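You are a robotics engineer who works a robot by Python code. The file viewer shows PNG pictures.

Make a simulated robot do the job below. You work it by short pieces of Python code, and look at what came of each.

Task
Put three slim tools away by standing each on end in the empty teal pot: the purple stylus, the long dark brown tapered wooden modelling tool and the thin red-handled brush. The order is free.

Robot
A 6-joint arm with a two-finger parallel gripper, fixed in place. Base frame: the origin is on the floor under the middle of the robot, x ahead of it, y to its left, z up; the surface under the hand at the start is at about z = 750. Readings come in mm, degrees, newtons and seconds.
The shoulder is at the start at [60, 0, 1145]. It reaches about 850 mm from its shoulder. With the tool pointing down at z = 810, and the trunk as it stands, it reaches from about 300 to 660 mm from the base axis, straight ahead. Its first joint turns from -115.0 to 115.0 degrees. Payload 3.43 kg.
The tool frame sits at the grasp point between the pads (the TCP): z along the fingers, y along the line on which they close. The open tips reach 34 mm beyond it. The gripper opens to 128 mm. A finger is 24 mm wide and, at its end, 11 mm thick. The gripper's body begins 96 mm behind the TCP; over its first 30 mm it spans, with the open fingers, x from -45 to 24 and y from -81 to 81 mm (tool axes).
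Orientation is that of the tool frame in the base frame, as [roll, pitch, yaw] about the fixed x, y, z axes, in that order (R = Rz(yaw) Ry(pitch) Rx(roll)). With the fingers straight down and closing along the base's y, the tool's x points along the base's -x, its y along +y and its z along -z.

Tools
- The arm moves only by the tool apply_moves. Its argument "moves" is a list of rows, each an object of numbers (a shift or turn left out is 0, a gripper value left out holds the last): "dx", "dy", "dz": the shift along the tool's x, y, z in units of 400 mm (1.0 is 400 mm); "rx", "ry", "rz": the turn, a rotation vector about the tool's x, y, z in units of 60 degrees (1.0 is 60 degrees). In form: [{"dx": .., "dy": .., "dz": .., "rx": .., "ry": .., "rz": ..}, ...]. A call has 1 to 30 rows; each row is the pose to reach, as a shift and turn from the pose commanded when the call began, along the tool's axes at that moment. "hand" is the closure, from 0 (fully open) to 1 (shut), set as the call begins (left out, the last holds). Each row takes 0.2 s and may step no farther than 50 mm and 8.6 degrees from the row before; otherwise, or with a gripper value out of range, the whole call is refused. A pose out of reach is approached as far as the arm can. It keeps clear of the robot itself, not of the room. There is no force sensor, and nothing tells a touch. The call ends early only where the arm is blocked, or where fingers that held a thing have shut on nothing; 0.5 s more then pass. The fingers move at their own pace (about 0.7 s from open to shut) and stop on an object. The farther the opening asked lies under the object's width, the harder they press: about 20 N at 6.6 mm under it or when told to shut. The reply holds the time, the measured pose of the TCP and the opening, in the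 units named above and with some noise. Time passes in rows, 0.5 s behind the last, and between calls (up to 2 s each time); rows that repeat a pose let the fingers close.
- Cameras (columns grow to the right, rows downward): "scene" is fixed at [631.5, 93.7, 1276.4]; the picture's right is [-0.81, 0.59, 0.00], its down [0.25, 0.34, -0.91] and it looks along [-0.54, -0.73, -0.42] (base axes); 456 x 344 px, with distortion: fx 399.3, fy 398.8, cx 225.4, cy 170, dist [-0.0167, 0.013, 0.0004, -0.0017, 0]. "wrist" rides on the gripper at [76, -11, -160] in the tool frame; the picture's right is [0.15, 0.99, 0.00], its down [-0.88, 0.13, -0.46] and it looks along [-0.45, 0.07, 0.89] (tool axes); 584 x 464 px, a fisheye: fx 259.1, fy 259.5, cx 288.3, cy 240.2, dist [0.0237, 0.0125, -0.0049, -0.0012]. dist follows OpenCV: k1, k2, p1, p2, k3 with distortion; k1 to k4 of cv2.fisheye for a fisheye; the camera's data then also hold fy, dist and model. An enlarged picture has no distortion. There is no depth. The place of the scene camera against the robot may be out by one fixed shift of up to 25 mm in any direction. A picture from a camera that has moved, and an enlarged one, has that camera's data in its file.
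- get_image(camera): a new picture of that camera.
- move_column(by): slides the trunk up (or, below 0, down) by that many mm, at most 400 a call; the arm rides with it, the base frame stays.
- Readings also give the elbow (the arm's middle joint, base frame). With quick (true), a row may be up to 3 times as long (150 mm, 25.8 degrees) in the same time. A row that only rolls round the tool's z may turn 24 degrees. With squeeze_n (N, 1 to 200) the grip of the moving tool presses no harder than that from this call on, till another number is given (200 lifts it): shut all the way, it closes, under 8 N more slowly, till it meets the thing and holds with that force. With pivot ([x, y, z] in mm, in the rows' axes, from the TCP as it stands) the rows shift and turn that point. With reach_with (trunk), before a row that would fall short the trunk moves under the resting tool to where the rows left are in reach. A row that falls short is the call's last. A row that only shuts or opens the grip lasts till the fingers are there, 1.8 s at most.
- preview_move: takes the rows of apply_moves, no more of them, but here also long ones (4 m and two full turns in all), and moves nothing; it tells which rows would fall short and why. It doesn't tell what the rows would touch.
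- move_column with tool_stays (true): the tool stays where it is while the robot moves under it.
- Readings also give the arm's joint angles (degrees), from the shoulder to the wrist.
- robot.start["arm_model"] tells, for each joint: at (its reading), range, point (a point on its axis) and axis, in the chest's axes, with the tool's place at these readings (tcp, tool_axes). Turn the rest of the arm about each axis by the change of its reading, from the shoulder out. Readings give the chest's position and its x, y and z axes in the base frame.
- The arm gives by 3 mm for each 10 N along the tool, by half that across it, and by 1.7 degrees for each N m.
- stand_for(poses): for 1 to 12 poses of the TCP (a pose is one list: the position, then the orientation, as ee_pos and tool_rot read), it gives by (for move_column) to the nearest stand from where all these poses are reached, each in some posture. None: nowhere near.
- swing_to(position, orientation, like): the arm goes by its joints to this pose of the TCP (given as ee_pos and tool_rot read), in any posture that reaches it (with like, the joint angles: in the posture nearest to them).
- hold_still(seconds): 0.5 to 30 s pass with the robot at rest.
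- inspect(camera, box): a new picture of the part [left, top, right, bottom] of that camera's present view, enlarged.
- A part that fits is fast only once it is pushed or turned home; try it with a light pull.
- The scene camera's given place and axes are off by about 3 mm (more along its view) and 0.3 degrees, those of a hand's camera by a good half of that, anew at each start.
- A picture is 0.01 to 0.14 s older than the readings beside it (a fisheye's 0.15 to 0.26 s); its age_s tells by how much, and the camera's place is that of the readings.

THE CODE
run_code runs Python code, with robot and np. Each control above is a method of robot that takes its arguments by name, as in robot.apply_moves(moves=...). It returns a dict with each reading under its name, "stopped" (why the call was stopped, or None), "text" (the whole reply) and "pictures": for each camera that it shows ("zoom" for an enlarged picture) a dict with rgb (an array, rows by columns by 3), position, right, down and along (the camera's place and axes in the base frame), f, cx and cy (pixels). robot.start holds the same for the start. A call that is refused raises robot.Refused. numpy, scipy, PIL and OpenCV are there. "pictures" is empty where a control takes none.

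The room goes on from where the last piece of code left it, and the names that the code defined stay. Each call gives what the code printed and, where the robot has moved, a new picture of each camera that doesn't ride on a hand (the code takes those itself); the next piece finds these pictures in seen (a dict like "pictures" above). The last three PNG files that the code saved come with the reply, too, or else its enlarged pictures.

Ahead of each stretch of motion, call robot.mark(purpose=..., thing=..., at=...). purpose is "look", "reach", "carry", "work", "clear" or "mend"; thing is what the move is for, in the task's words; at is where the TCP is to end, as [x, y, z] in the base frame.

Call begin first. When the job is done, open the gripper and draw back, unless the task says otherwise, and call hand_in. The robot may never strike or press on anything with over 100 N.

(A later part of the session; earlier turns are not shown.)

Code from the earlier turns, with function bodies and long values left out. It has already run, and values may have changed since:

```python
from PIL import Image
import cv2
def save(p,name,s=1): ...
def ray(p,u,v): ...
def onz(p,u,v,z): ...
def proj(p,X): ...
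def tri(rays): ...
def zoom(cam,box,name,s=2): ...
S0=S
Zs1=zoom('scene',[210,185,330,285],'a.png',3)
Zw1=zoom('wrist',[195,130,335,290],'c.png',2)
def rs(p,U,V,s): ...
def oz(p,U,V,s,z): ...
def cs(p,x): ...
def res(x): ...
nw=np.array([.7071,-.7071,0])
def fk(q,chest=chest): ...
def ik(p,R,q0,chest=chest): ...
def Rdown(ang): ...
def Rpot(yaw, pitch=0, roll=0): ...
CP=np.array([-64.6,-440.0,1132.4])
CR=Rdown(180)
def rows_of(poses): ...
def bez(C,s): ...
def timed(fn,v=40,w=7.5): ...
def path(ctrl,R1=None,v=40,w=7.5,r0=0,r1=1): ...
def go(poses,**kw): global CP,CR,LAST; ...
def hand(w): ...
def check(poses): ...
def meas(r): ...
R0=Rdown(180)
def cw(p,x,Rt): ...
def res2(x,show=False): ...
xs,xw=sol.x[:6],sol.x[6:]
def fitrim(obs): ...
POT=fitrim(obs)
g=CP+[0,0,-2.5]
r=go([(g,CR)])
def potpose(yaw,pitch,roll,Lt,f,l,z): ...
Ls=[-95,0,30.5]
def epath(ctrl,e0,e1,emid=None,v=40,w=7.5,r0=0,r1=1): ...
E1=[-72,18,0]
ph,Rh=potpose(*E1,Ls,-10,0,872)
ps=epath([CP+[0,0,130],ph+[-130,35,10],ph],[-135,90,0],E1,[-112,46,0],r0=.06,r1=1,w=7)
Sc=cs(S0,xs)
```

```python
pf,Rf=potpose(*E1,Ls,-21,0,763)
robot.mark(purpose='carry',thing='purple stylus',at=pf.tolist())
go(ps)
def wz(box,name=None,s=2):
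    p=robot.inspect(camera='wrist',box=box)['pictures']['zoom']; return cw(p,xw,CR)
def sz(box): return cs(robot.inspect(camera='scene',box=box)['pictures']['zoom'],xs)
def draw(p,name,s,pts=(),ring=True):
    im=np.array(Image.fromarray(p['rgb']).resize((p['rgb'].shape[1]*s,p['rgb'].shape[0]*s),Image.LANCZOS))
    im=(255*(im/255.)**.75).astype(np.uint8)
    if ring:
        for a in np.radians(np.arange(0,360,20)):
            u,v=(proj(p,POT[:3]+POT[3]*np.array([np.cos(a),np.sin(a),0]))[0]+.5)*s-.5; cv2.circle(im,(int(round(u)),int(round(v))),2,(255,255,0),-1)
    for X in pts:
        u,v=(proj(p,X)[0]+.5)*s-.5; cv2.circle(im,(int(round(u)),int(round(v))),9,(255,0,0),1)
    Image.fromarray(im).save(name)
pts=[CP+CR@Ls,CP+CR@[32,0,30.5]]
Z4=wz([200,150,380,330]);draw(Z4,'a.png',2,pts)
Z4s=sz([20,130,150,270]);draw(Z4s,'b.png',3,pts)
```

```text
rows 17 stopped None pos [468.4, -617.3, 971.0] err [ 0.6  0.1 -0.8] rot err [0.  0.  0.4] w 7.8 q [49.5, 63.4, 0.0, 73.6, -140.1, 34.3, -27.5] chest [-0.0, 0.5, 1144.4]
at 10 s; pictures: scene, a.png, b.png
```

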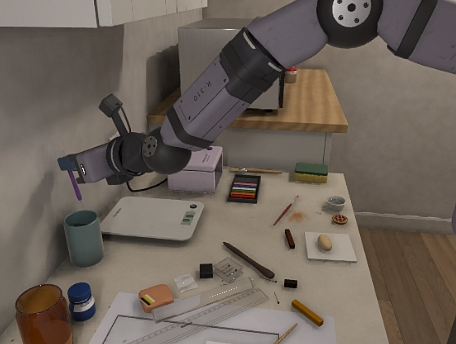

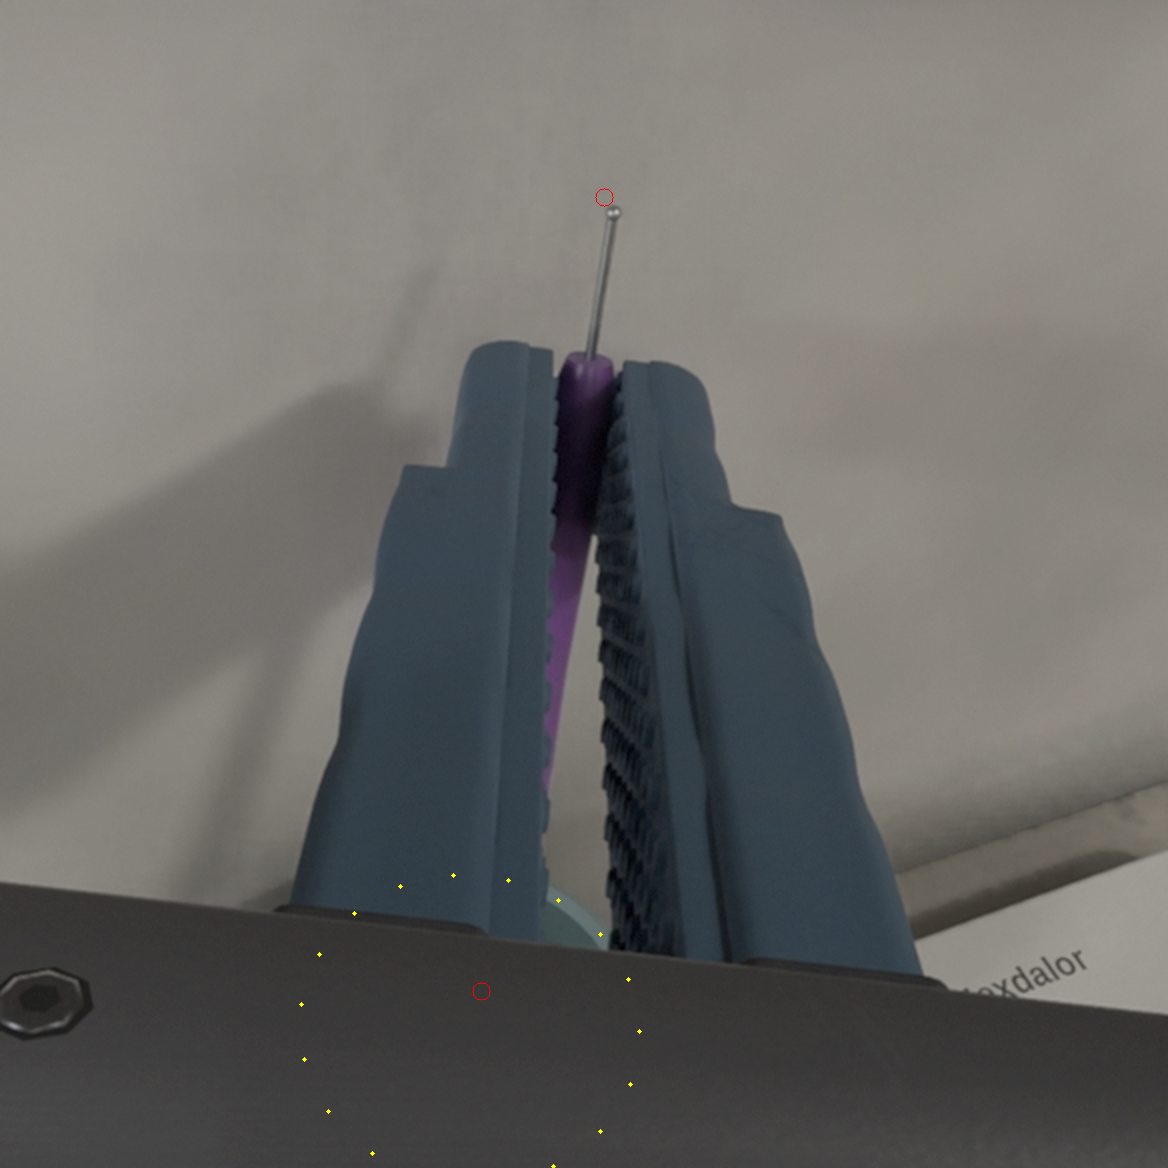

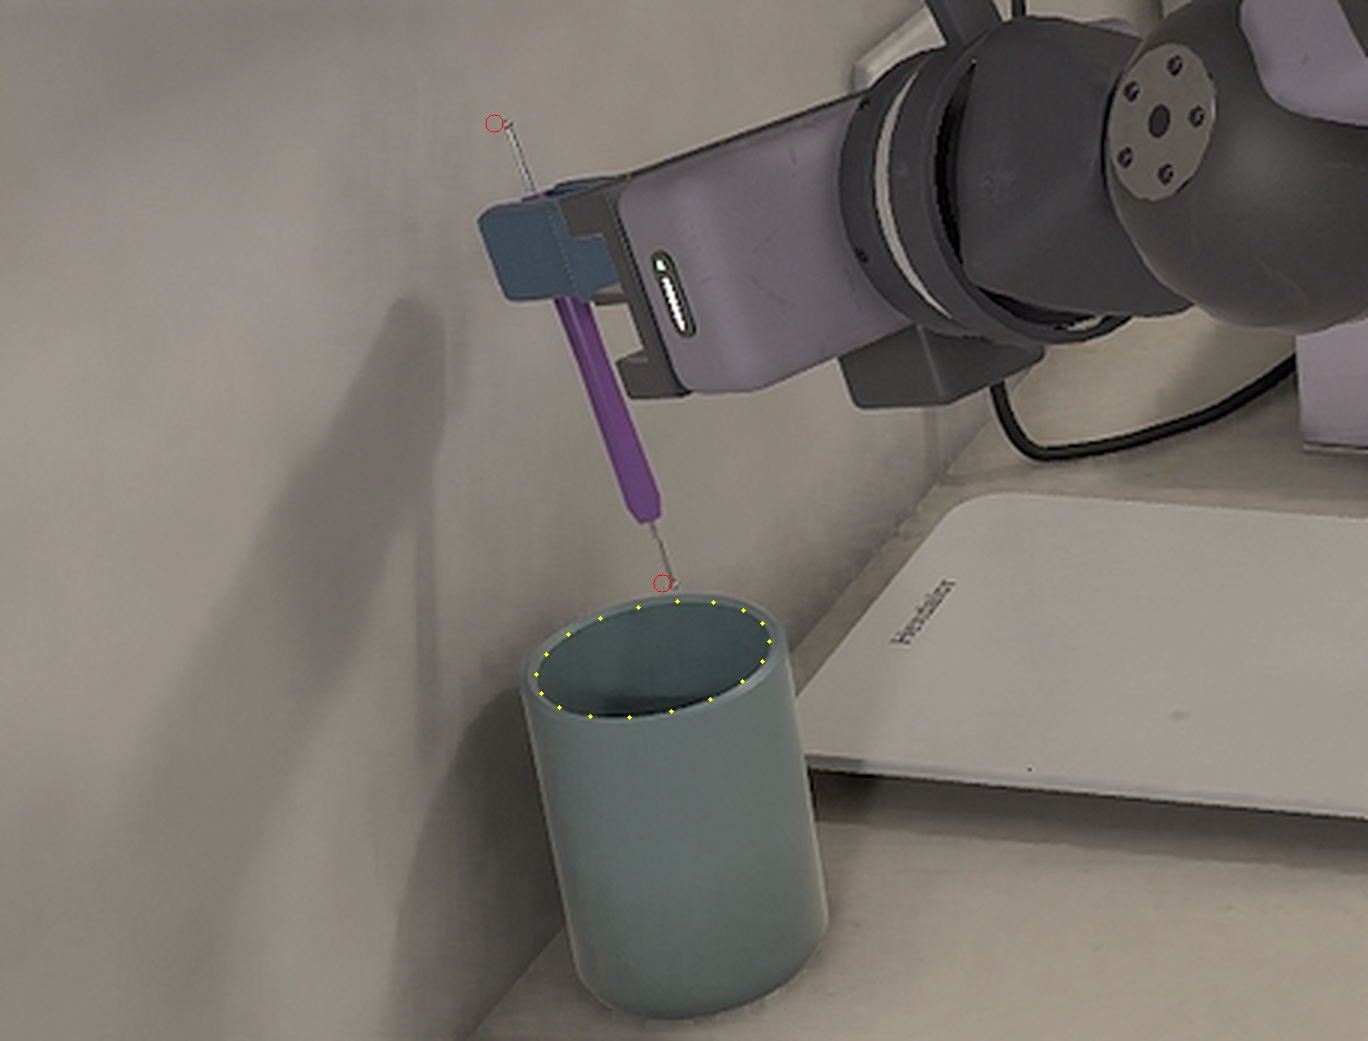

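```python
pf,Rf=potpose(*E1,Ls,-20.5,2,762.5)
go(path([pf],v=32))
pts=[CP+CR@Ls,CP+CR@[32,0,30.5]]
Z4=wz([210,140,370,310]);draw(Z4,'a.png',2,pts)
Z4s=sz([40,180,130,270]);draw(Z4s,'b.png',3,pts)
```

```text
rows 6 stopped None pos [466.7, -606.0, 861.3] err [ 0.2  0.8 -1. ] rot err [ 0. -0.  0.] w 7.8 q [48.8, 79.5, 0.0, 64.6, -144.8, 40.2, -20.9] chest [-0.1, 0.4, 1144.4]
at 11 s; pictures: scene, a.png, b.png
```

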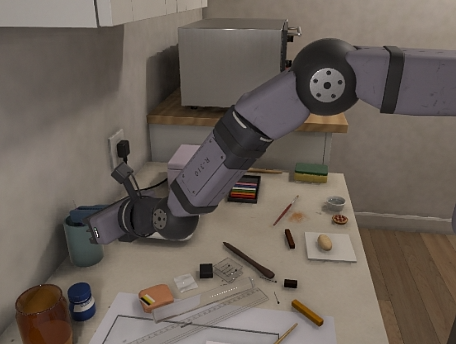

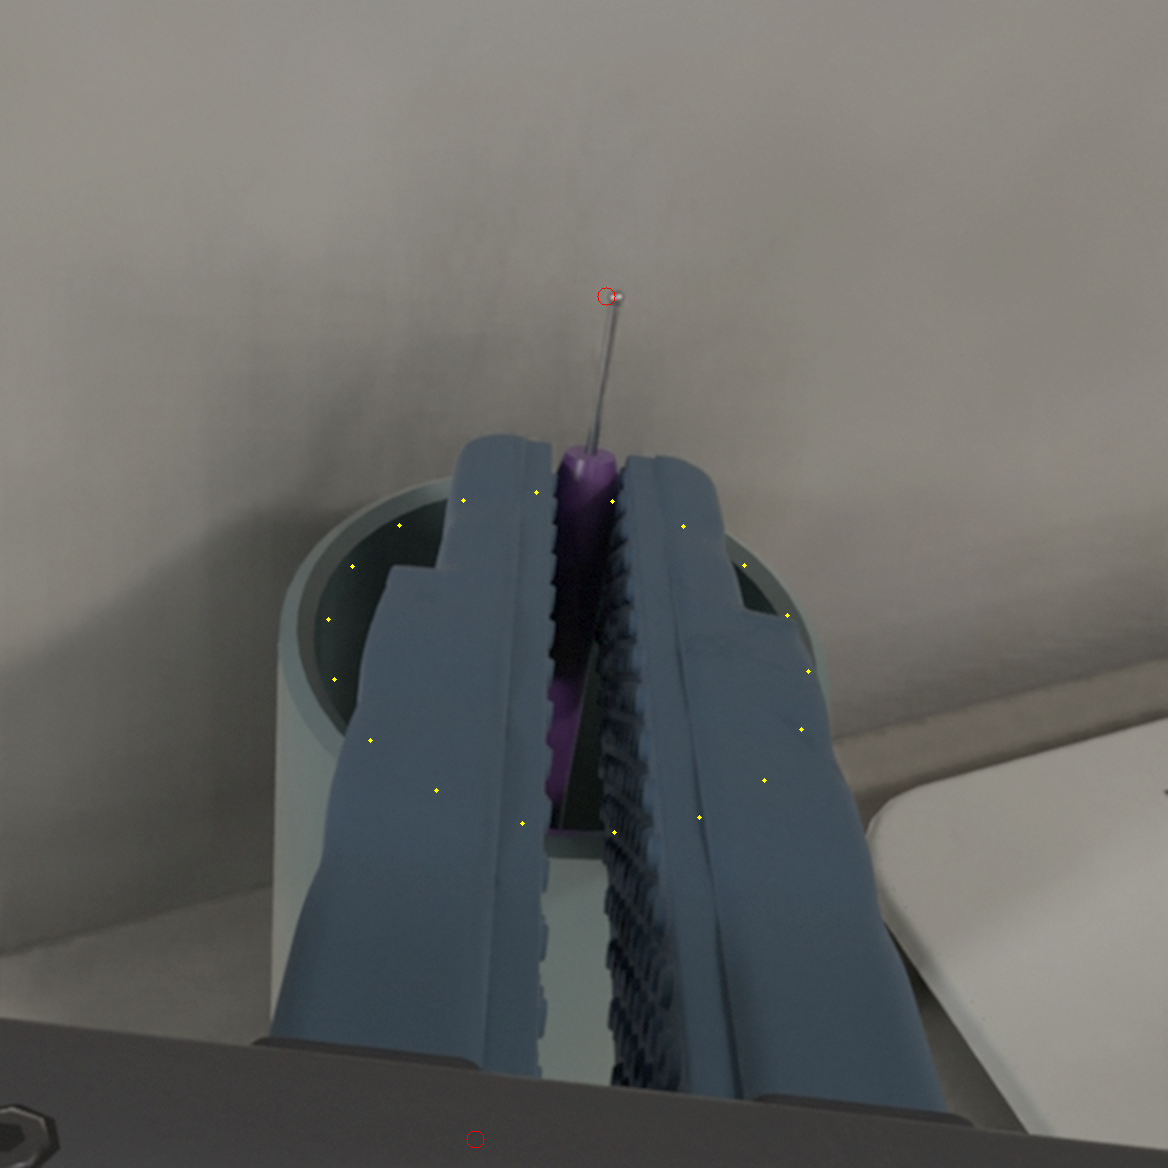

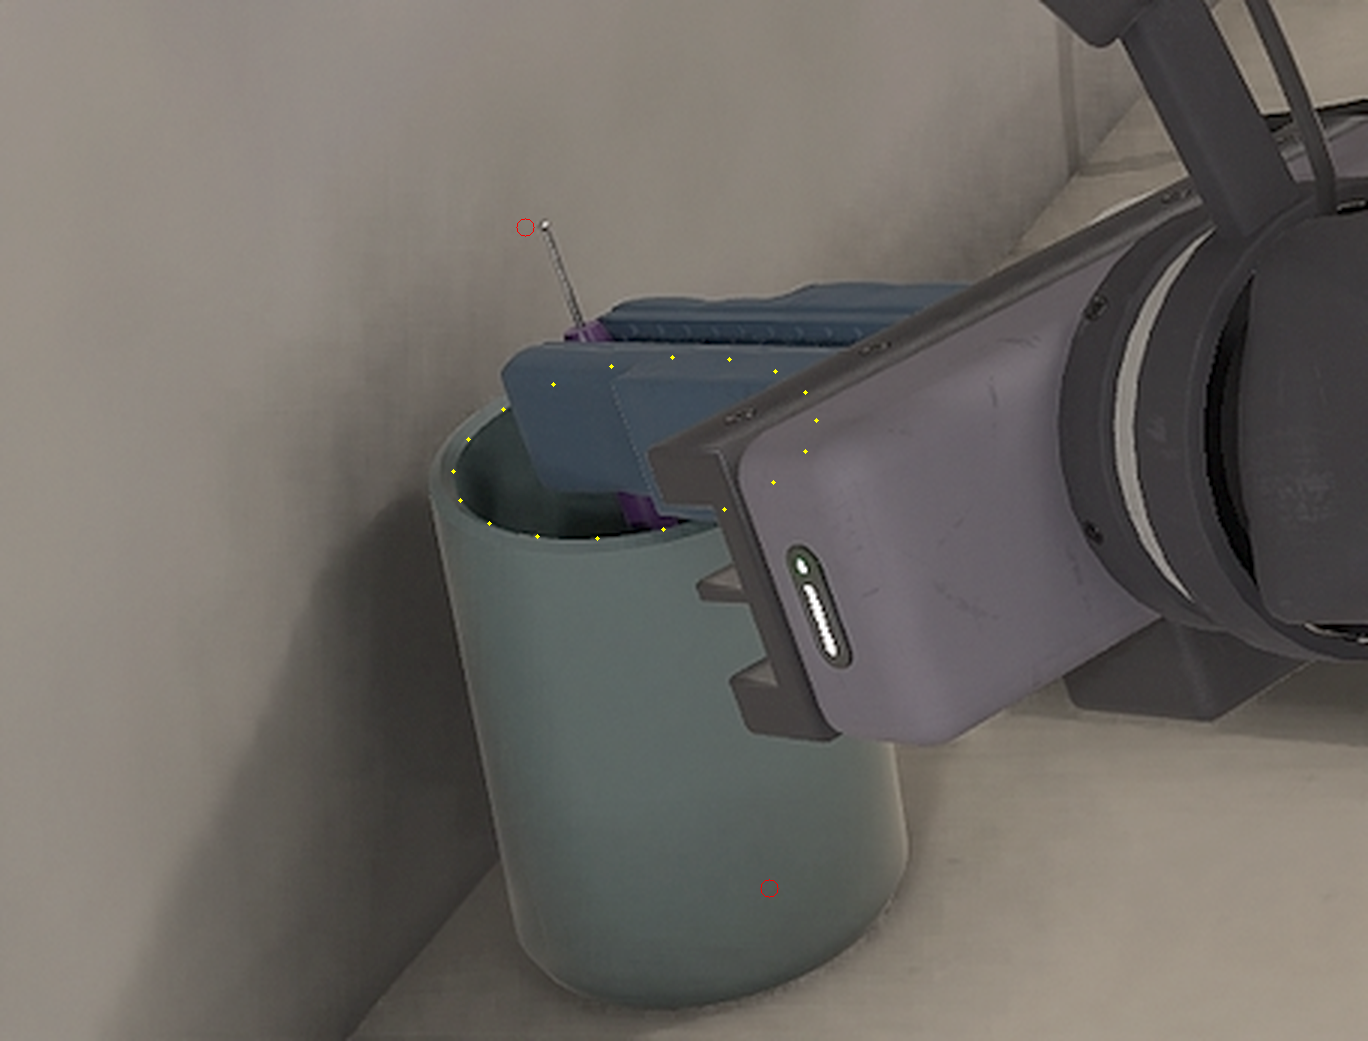

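```python
robot.mark(purpose='clear',thing='purple stylus',at=CP.tolist())
go([(CP,CR)],hand=hand(20))
Z5=wz([210,140,370,310]);draw(Z5,'a.png',2)
Z5s=sz([40,180,130,270]);draw(Z5s,'b.png',3)
A=cs(Zs1,xs);B=cw(Zw1,xw,R0)
for n,q in dict(tip=(499,988),end=(909,1016),w1a=(545,977),w1b=(545,1005),w2a=(610,981),w2b=(610,1012),w3a=(680,987),w3b=(680,1016),w4a=(790,995),w4b=(790,1025),w5a=(880,995),w5b=(880,1037)).items(): print(n,oz(B,*q,2,755))
print(tri([rs(A,248,751,3),rs(B,654,1098,2)]),tri([rs(A,405,852,3),rs(B,768,1099,2)]),oz(B,654,1074,2,750.5),oz(B,767,1075,2,750.5))
print(tri([rs(A,712,950,3),rs(B,909,1016,2)]))
Z5t=sz([212,230,288,292]);draw(Z5t,'c.png',3,ring=False)
```

```text
rows 1 stopped None pos [466.9, -606.5, 861.5] err [ 0.4  0.3 -0.8] rot err [ 0. -0.  0.] w 19.6 q [48.8, 79.5, 0.0, 64.4, -144.7, 40.1, -21.0] chest [-0.1, 0.4, 1144.4]
tip [ 214.6 -497.8  755. ]
end [ 205.  -346.8  755. ]
w1a [ 207.5 -481.5  755. ]
w1b [ 219.6 -480.4  755. ]
w2a [ 205.8 -457.8  755. ]
w2b [ 219.2 -456.4  755. ]
w3a [ 204.7 -432.1  755. ]
w3b [ 217.2 -430.6  755. ]
w4a [ 202.3 -391.7  755. ]
w4b [ 215.3 -389.7  755. ]
w5a [ 197.5 -359.   755. ]
w5b [ 215.8 -355.8  755. ]
(array([ 247. , -436.2,  766.6]), [0.09278797947509193, 0.0927879794751084]) (array([ 241.5, -394.2,  766.4]), [0.015797215167516712, 0.01579721516757628]) [ 247.7 -437.   750.5] [ 242.  -394.5  750.5]
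(array([ 204.8, -347.4,  756.1]), [0.5835738034640453, 0.583573803464016])
at 12 s; pictures: scene, a.png, b.png, c.png
```

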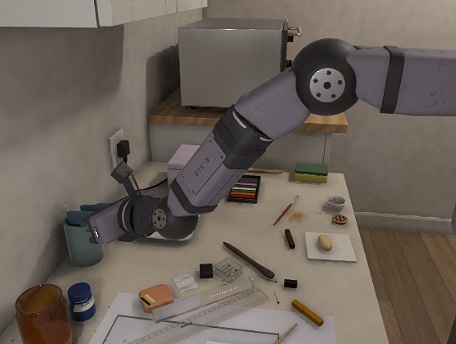

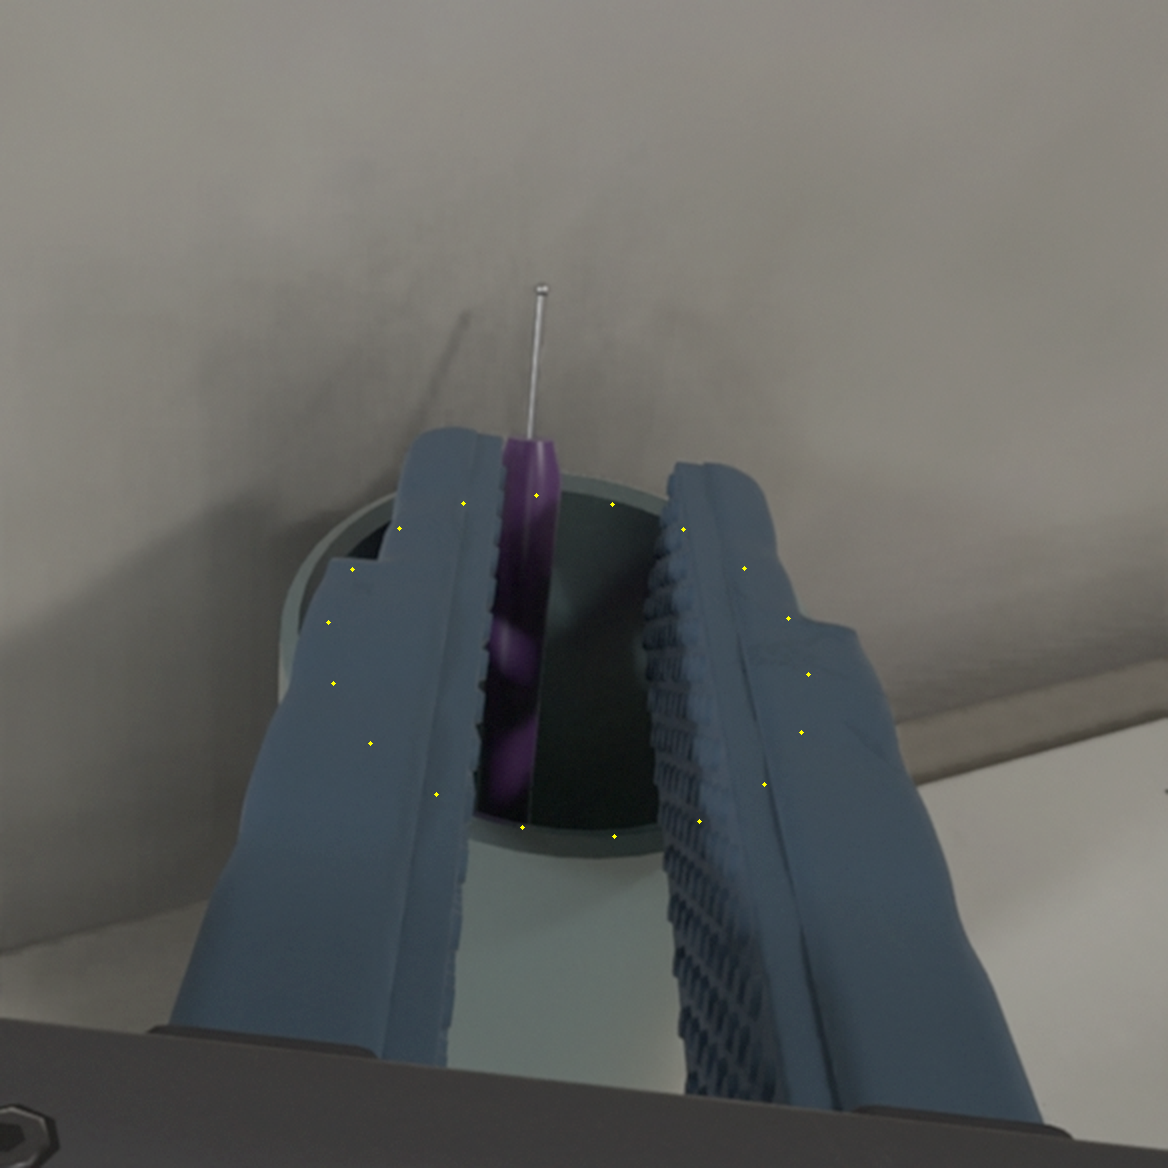

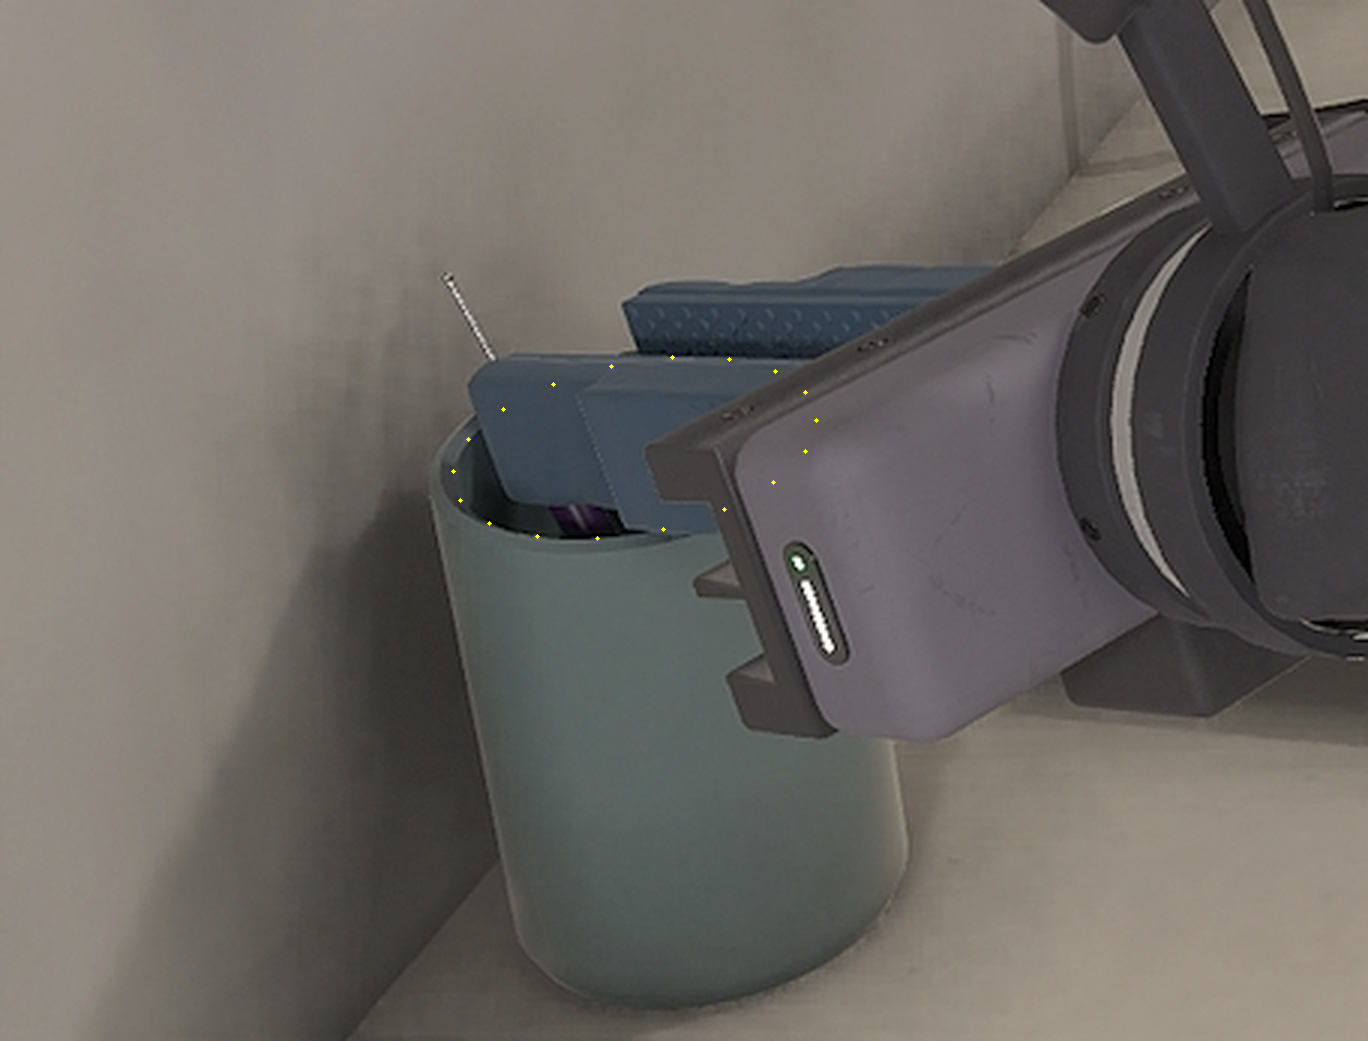

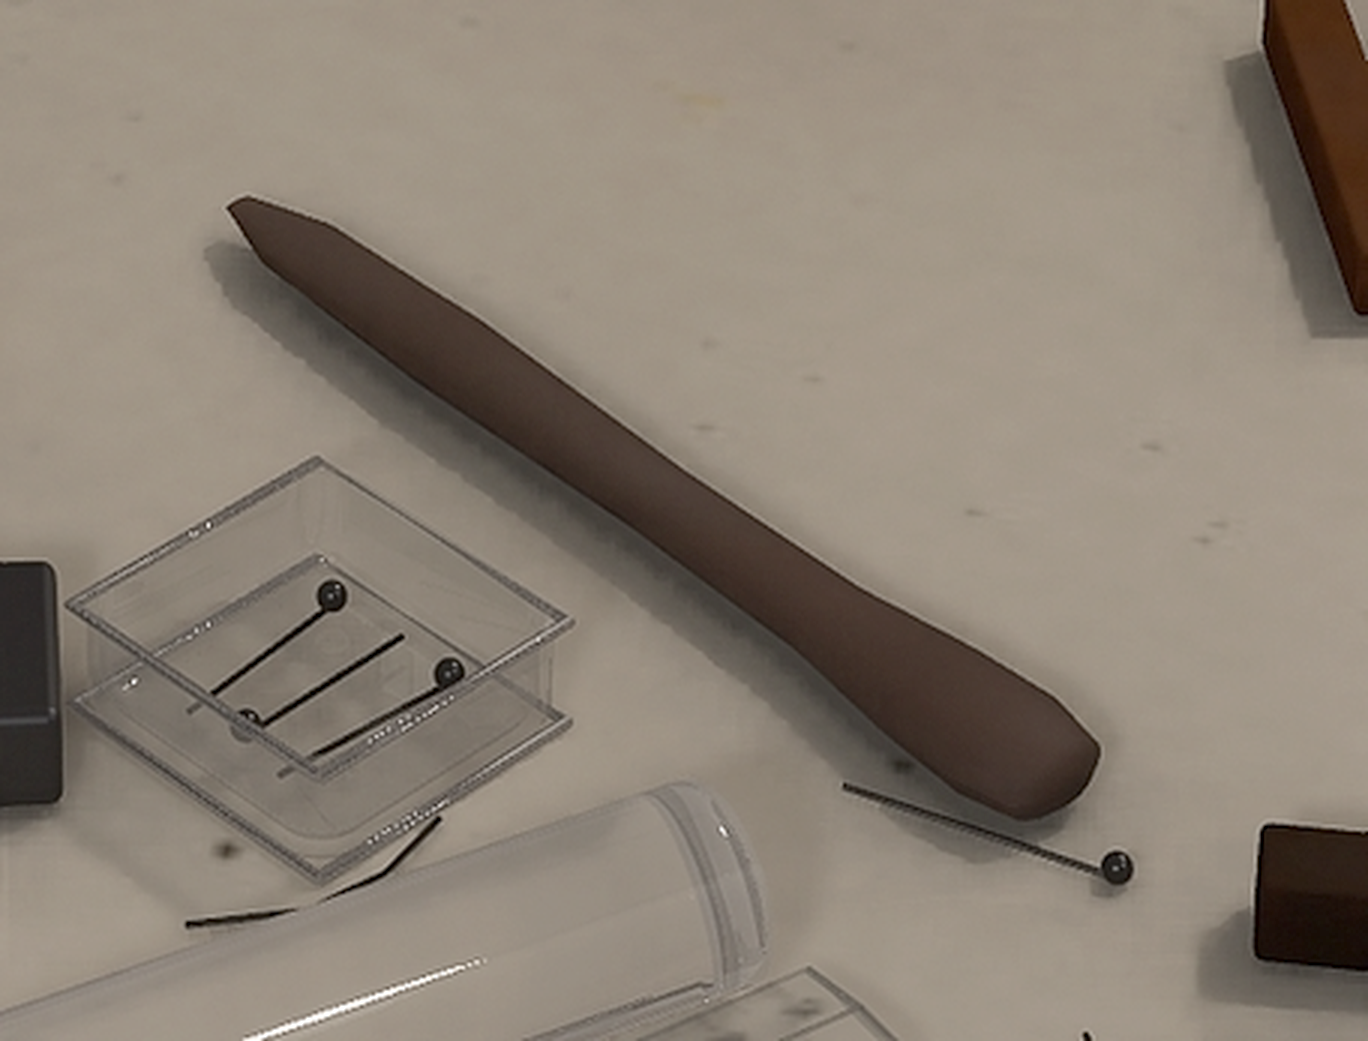

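```python
X,e=tri([rs(Z5,541,289,2),rs(Z5s,447,276,3)]);print('stylus top',X,e,X-POT[:3])
g=CP-CR[:,2]*55+[0,0,18]
robot.mark(purpose='clear',thing='purple stylus',at=g.tolist())
go(path([CP-CR[:,2]*15+[0,0,14],g],v=36))
Z6=wz([220,190,340,300]);draw(Z6,'a.png',2)
Z6s=sz([45,190,125,270]);draw(Z6s,'b.png',3)
E2=[-86.4,90,0]
g=np.array([212.2,-456.6,845])
ps=epath([CP+[-40,70,35],g+[25,-15,80],g],E1,E2,[-112,50,0],w=7)
check(ps)
```

```text
stylus top [ 490.2 -656.1  873. ] [0.9451749301175424, 0.9451749301173171] [ 19.4 -29.5  27.3]
rows 4 stopped None pos [450.9, -558.0, 897.8] err [ 0.6 -0.9  0.5] rot err [0.1 0.  0.1] w 19.6 q [46.3, 67.1, 0.0, 85.4, -146.4, 47.9, -15.5] chest [-0.1, 0.4, 1144.4]
[ 447.3 -552.2  899.7] [  45.3   65.6    0.    86.5 -142.    47.   -17.8] 0.0 wrist w,z 500 983
[ 437.8 -540.8  905.1] [  43.7   62.2    0.    88.7 -132.    44.4  -23.2] 0.0 wrist w,z 499 1005
[ 422.9 -528.   910.5] [  42.6   58.2    0.    91.  -120.4   41.4  -30.1] 0.0 wrist w,z 498 1029
[ 403.7 -516.   914.6] [  42.7   54.2    0.    93.3 -109.3   38.3  -37.4] 0.0 wrist w,z 495 1053
[ 380.6 -505.   916.9] [ 43.9  50.2   0.   95.9 -98.6  34.9 -45.4] 0.0 wrist w,z 491 1076
[ 354.2 -495.   916.9] [ 46.3  46.5   0.   98.5 -87.8  31.2 -54.9] 0.0 wrist w,z 484 1096
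[ 326.  -486.3  914.3] [ 49.8  43.3   0.  100.7 -75.5  27.2 -67.3] 0.0 wrist w,z 476 1112
[ 297.8 -478.9  908.7] [ 54.2  41.2   0.  102.1 -59.9  23.8 -84.6] 0.0 wrist w,z 468 1123
[ 271.6 -472.7  900.1] [  58.9   40.4    0.   102.1  -40.8   22.6 -106.9] 0.0 wrist w,z 461 1128
[ 249.3 -467.6  888.9] [  63.4   41.3    0.   100.4  -22.6   24.5 -129.2] 0.0 wrist w,z 457 1128
[ 231.6 -463.3  875.4] [  67.2   43.8    0.    97.1  -10.1   29.1 -146.4] 0.0 wrist w,z 458 1121
[ 219.1 -459.6  860.1] [  70.    47.5    0.    92.3   -3.1   35.2 -158. ] 0.0 wrist w,z 463 1110
[ 213.5 -457.3  848.9] [  71.3   50.7    0.    88.3   -0.6   39.8 -163.6] 0.0 wrist w,z 470 1100
[ 212.2 -456.6  845. ] [  71.6   51.9    0.    86.8   -0.    41.4 -165.2] 0.0 wrist w,z 473 1096
every row is in reach
at 13 s; pictures: scene, a.png, b.png
```

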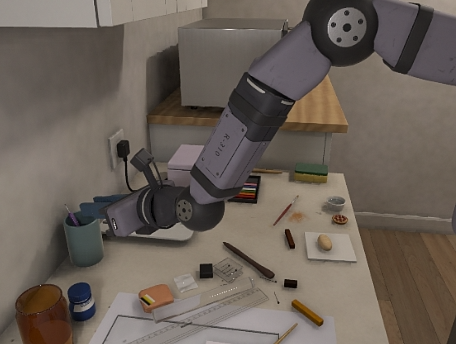

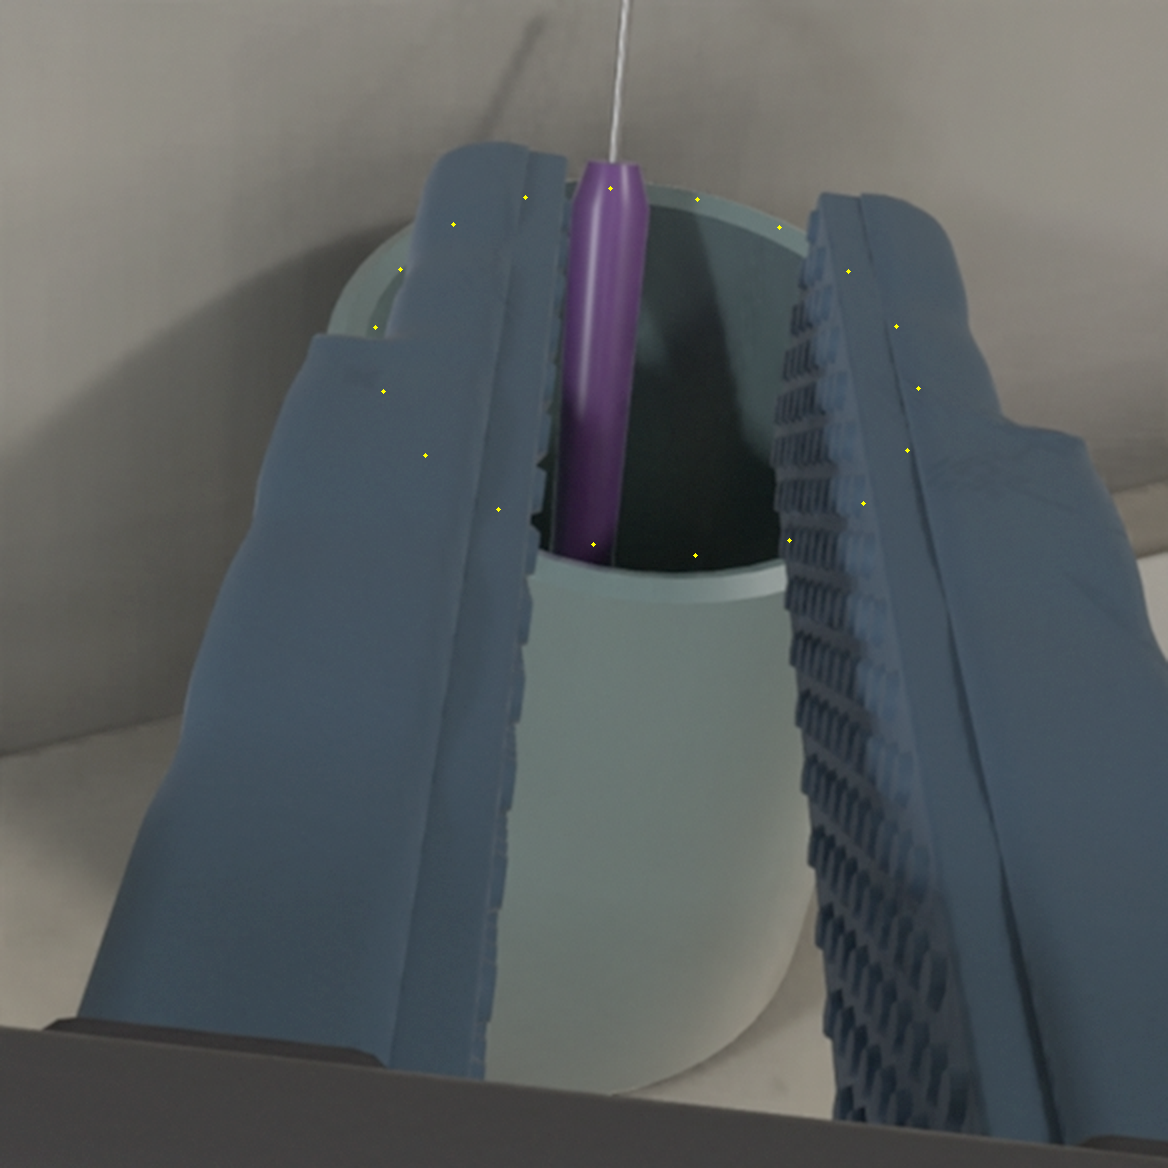

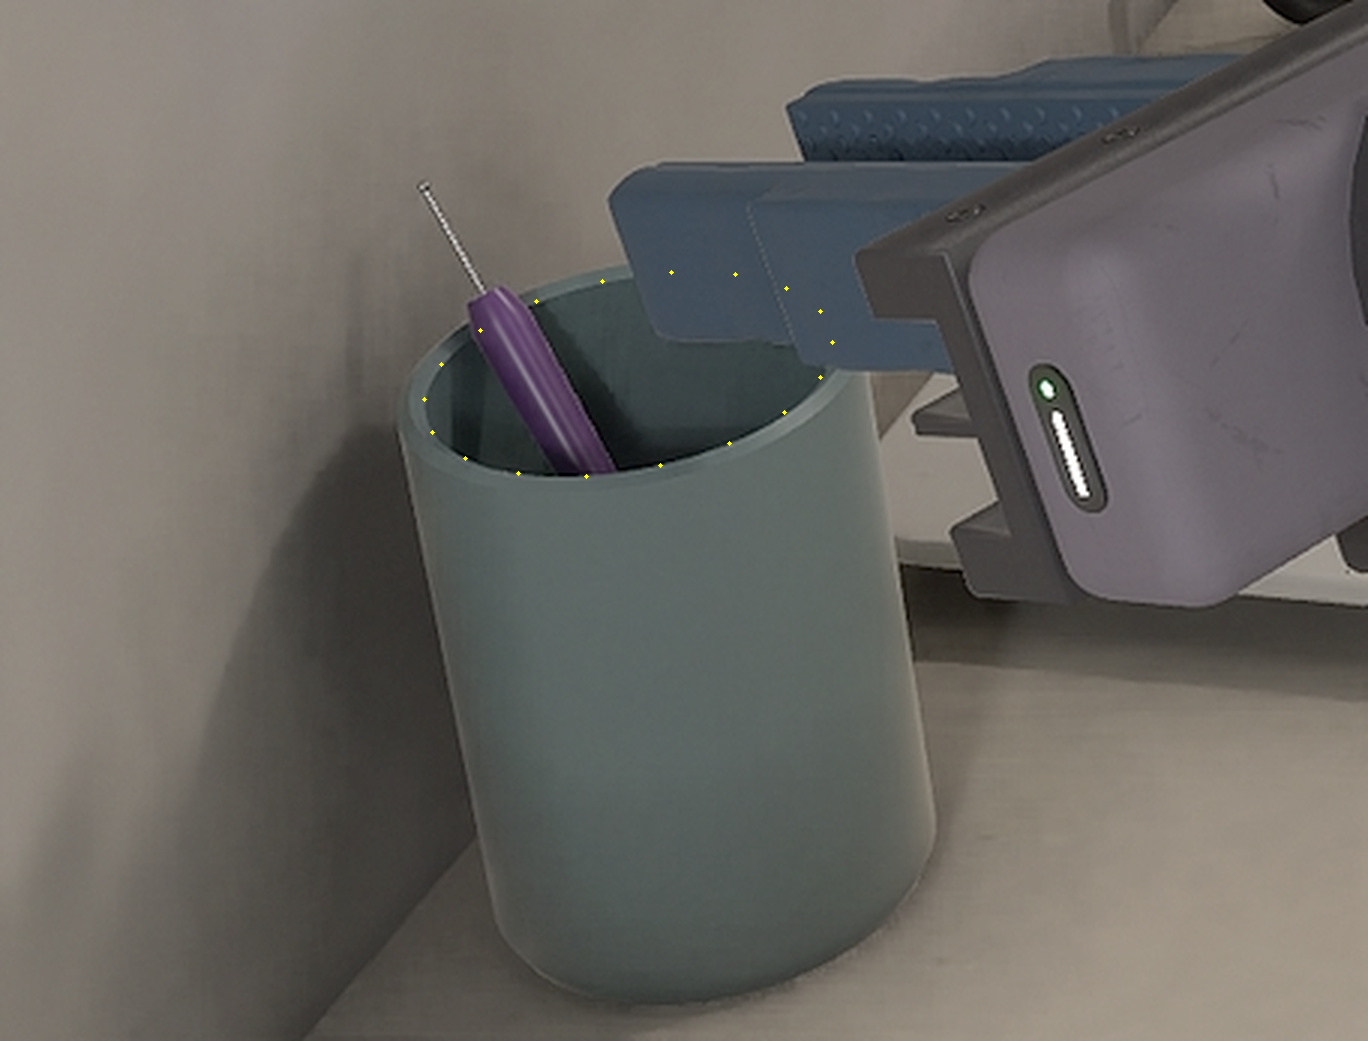

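```python
def axis(a1,a2,b1,b2):
    n1=np.cross(a1[1],a2[1]);n2=np.cross(b1[1],b2[1]);d=np.cross(n1,n2);d/=np.linalg.norm(d)
    if d[2]<0:d=-d
    X=b1[0]+b1[1]*((a1[0]-b1[0])@n1)/(b1[1]@n1);return X,d
Xs,ds=axis(rs(Z6,626,2,2),rs(Z6,584,555,2),rs(Z6s,424,186,3),rs(Z6s,585,470,3));print(Xs,ds*100,Xs-126*ds,Xs-126*ds-POT[:3],Xs-POT[:3])
robot.mark(purpose='reach',thing='dark brown wooden modelling tool',at=[212.2,-456.6,785])
go(ps,hand=hand(35))
Z7=wz([200,130,380,310]);draw(Z7,'a.png',2,ring=False)
Z7s=sz([205,205,285,290]);draw(Z7s,'b.png',3,[CP+CR@[sx,sy,34] for sx in(-12,12) for sy in (-17.5,17.5)],ring=False)
```

```text
[ 488.8 -657.6  869.8] [ 21.1 -45.3  86.6] [ 462.1 -600.5  760.7] [ -8.7  26.1 -84.9] [ 18.  -31.   24.2]
rows 14 stopped None pos [212.0, -456.3, 845.7] err [-0.2  0.3  0.7] rot err [ 0.  -0.1 -0.1] w 35.0 q [71.6, 51.6, 0.0, 87.2, 0.2, 41.2, -165.3] chest [-0.2, 0.4, 1144.4]
at 16 s; pictures: scene, a.png, b.png
```

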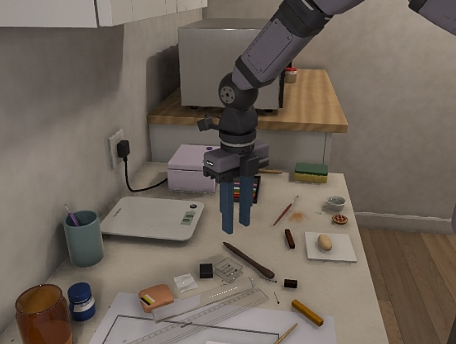

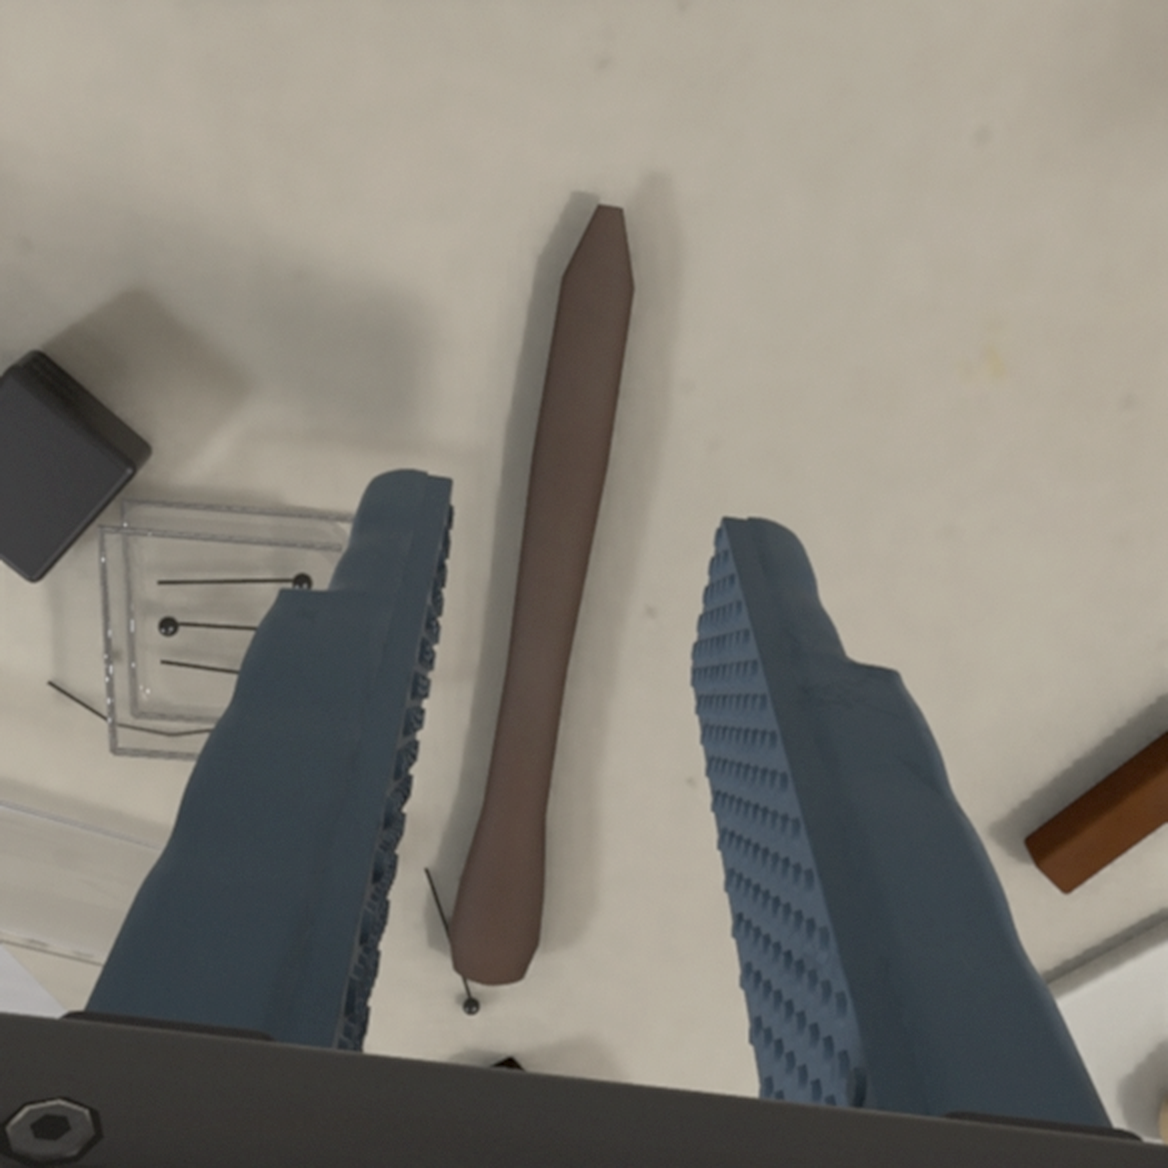

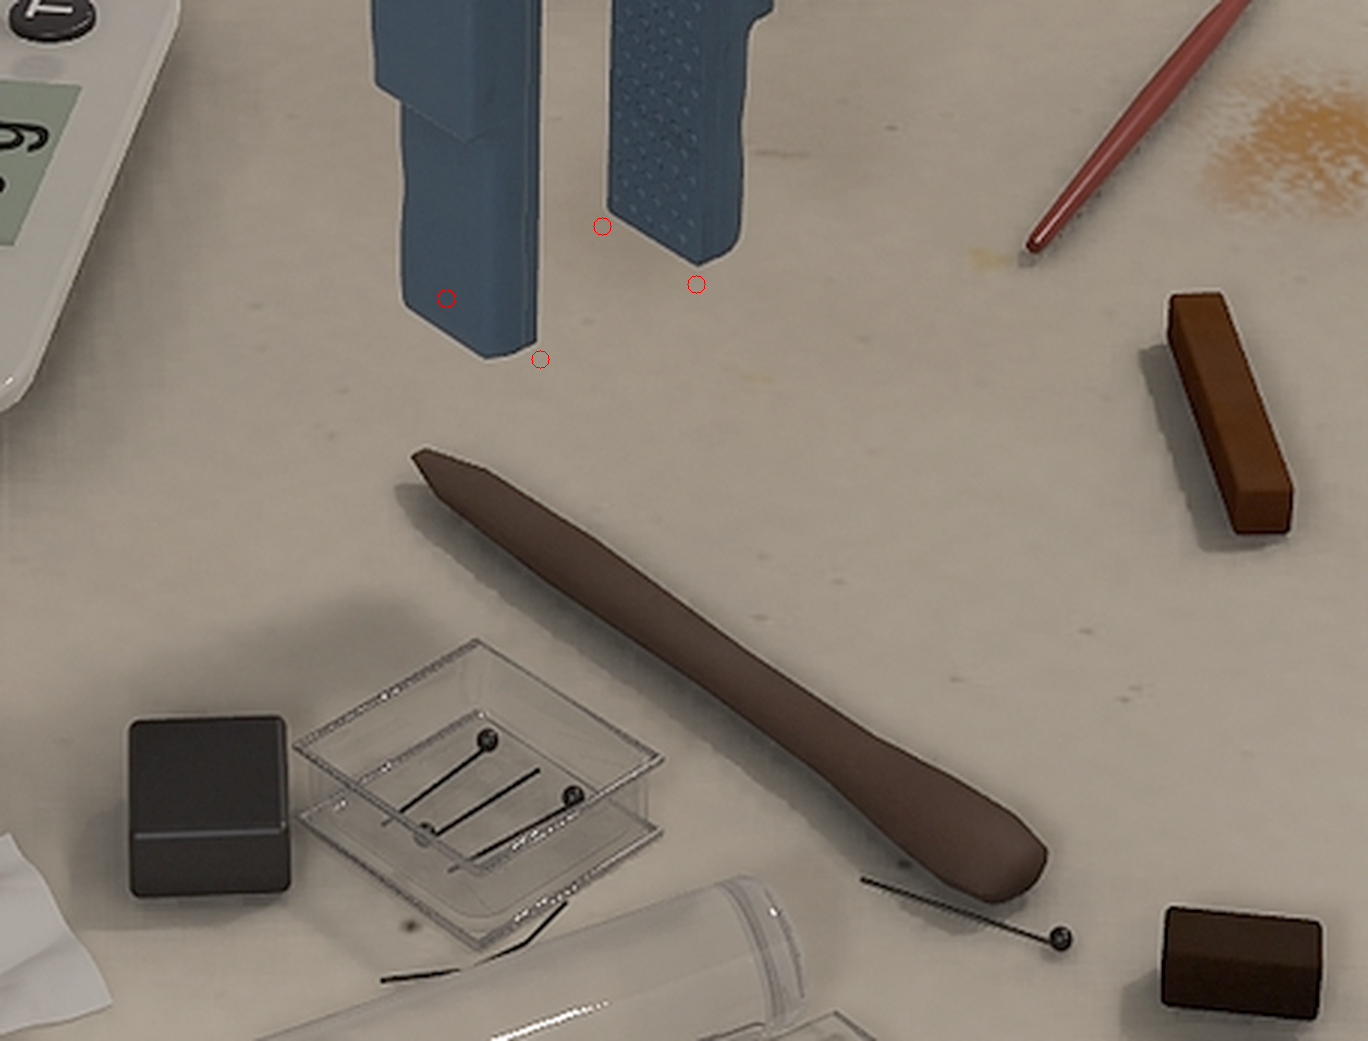

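```python
T=[CR.T@(oz(Z7,*q,2,755)-CP) for q in [(611,206),(532,452),(608,462),(493,983)]];print(T)
g=CP+CR@np.array([0,(T[1][1]+T[2][1])/2,0]);g[2]=783.2
assert abs(T[0][1]-T[3][1])<3 and np.linalg.norm((g-CP)[:2])<3
go(path([g],v=30))
Z8s=sz([212,230,288,292]);draw(Z8s,'c.png',3,ring=False)
go([(CP,CR)],hand=1)
Z8=wz([200,130,380,310]);draw(Z8,'a.png',2,ring=False)
Z9s=sz([212,230,288,292]);draw(Z9s,'b.png',3,ring=False)
```

```text
[array([39.8,  0.8, 90. ]), array([-1.5, -6.2, 90. ]), array([-1.3,  6.7, 90. ]), array([-111.8,    0.5,   90. ])]
rows 4 stopped None pos [211.6, -458.9, 783.6] err [-0.4 -2.3  0.4] rot err [-0.1 -0.1 -0.1] w 35.1 q [71.6, 60.7, 0.0, 83.3, 0.1, 35.9, -165.2] chest [-0.1, 0.5, 1144.4]
rows 1 stopped None pos [211.6, -458.9, 783.6] err [-0.4 -2.3  0.4] rot err [-0.1 -0.1 -0.1] w 10.9 q [71.6, 60.7, 0.0, 83.4, 0.0, 35.9, -165.2] chest [-0.1, 0.4, 1144.4]
at 18 s; pictures: scene, c.png, a.png, b.png
```

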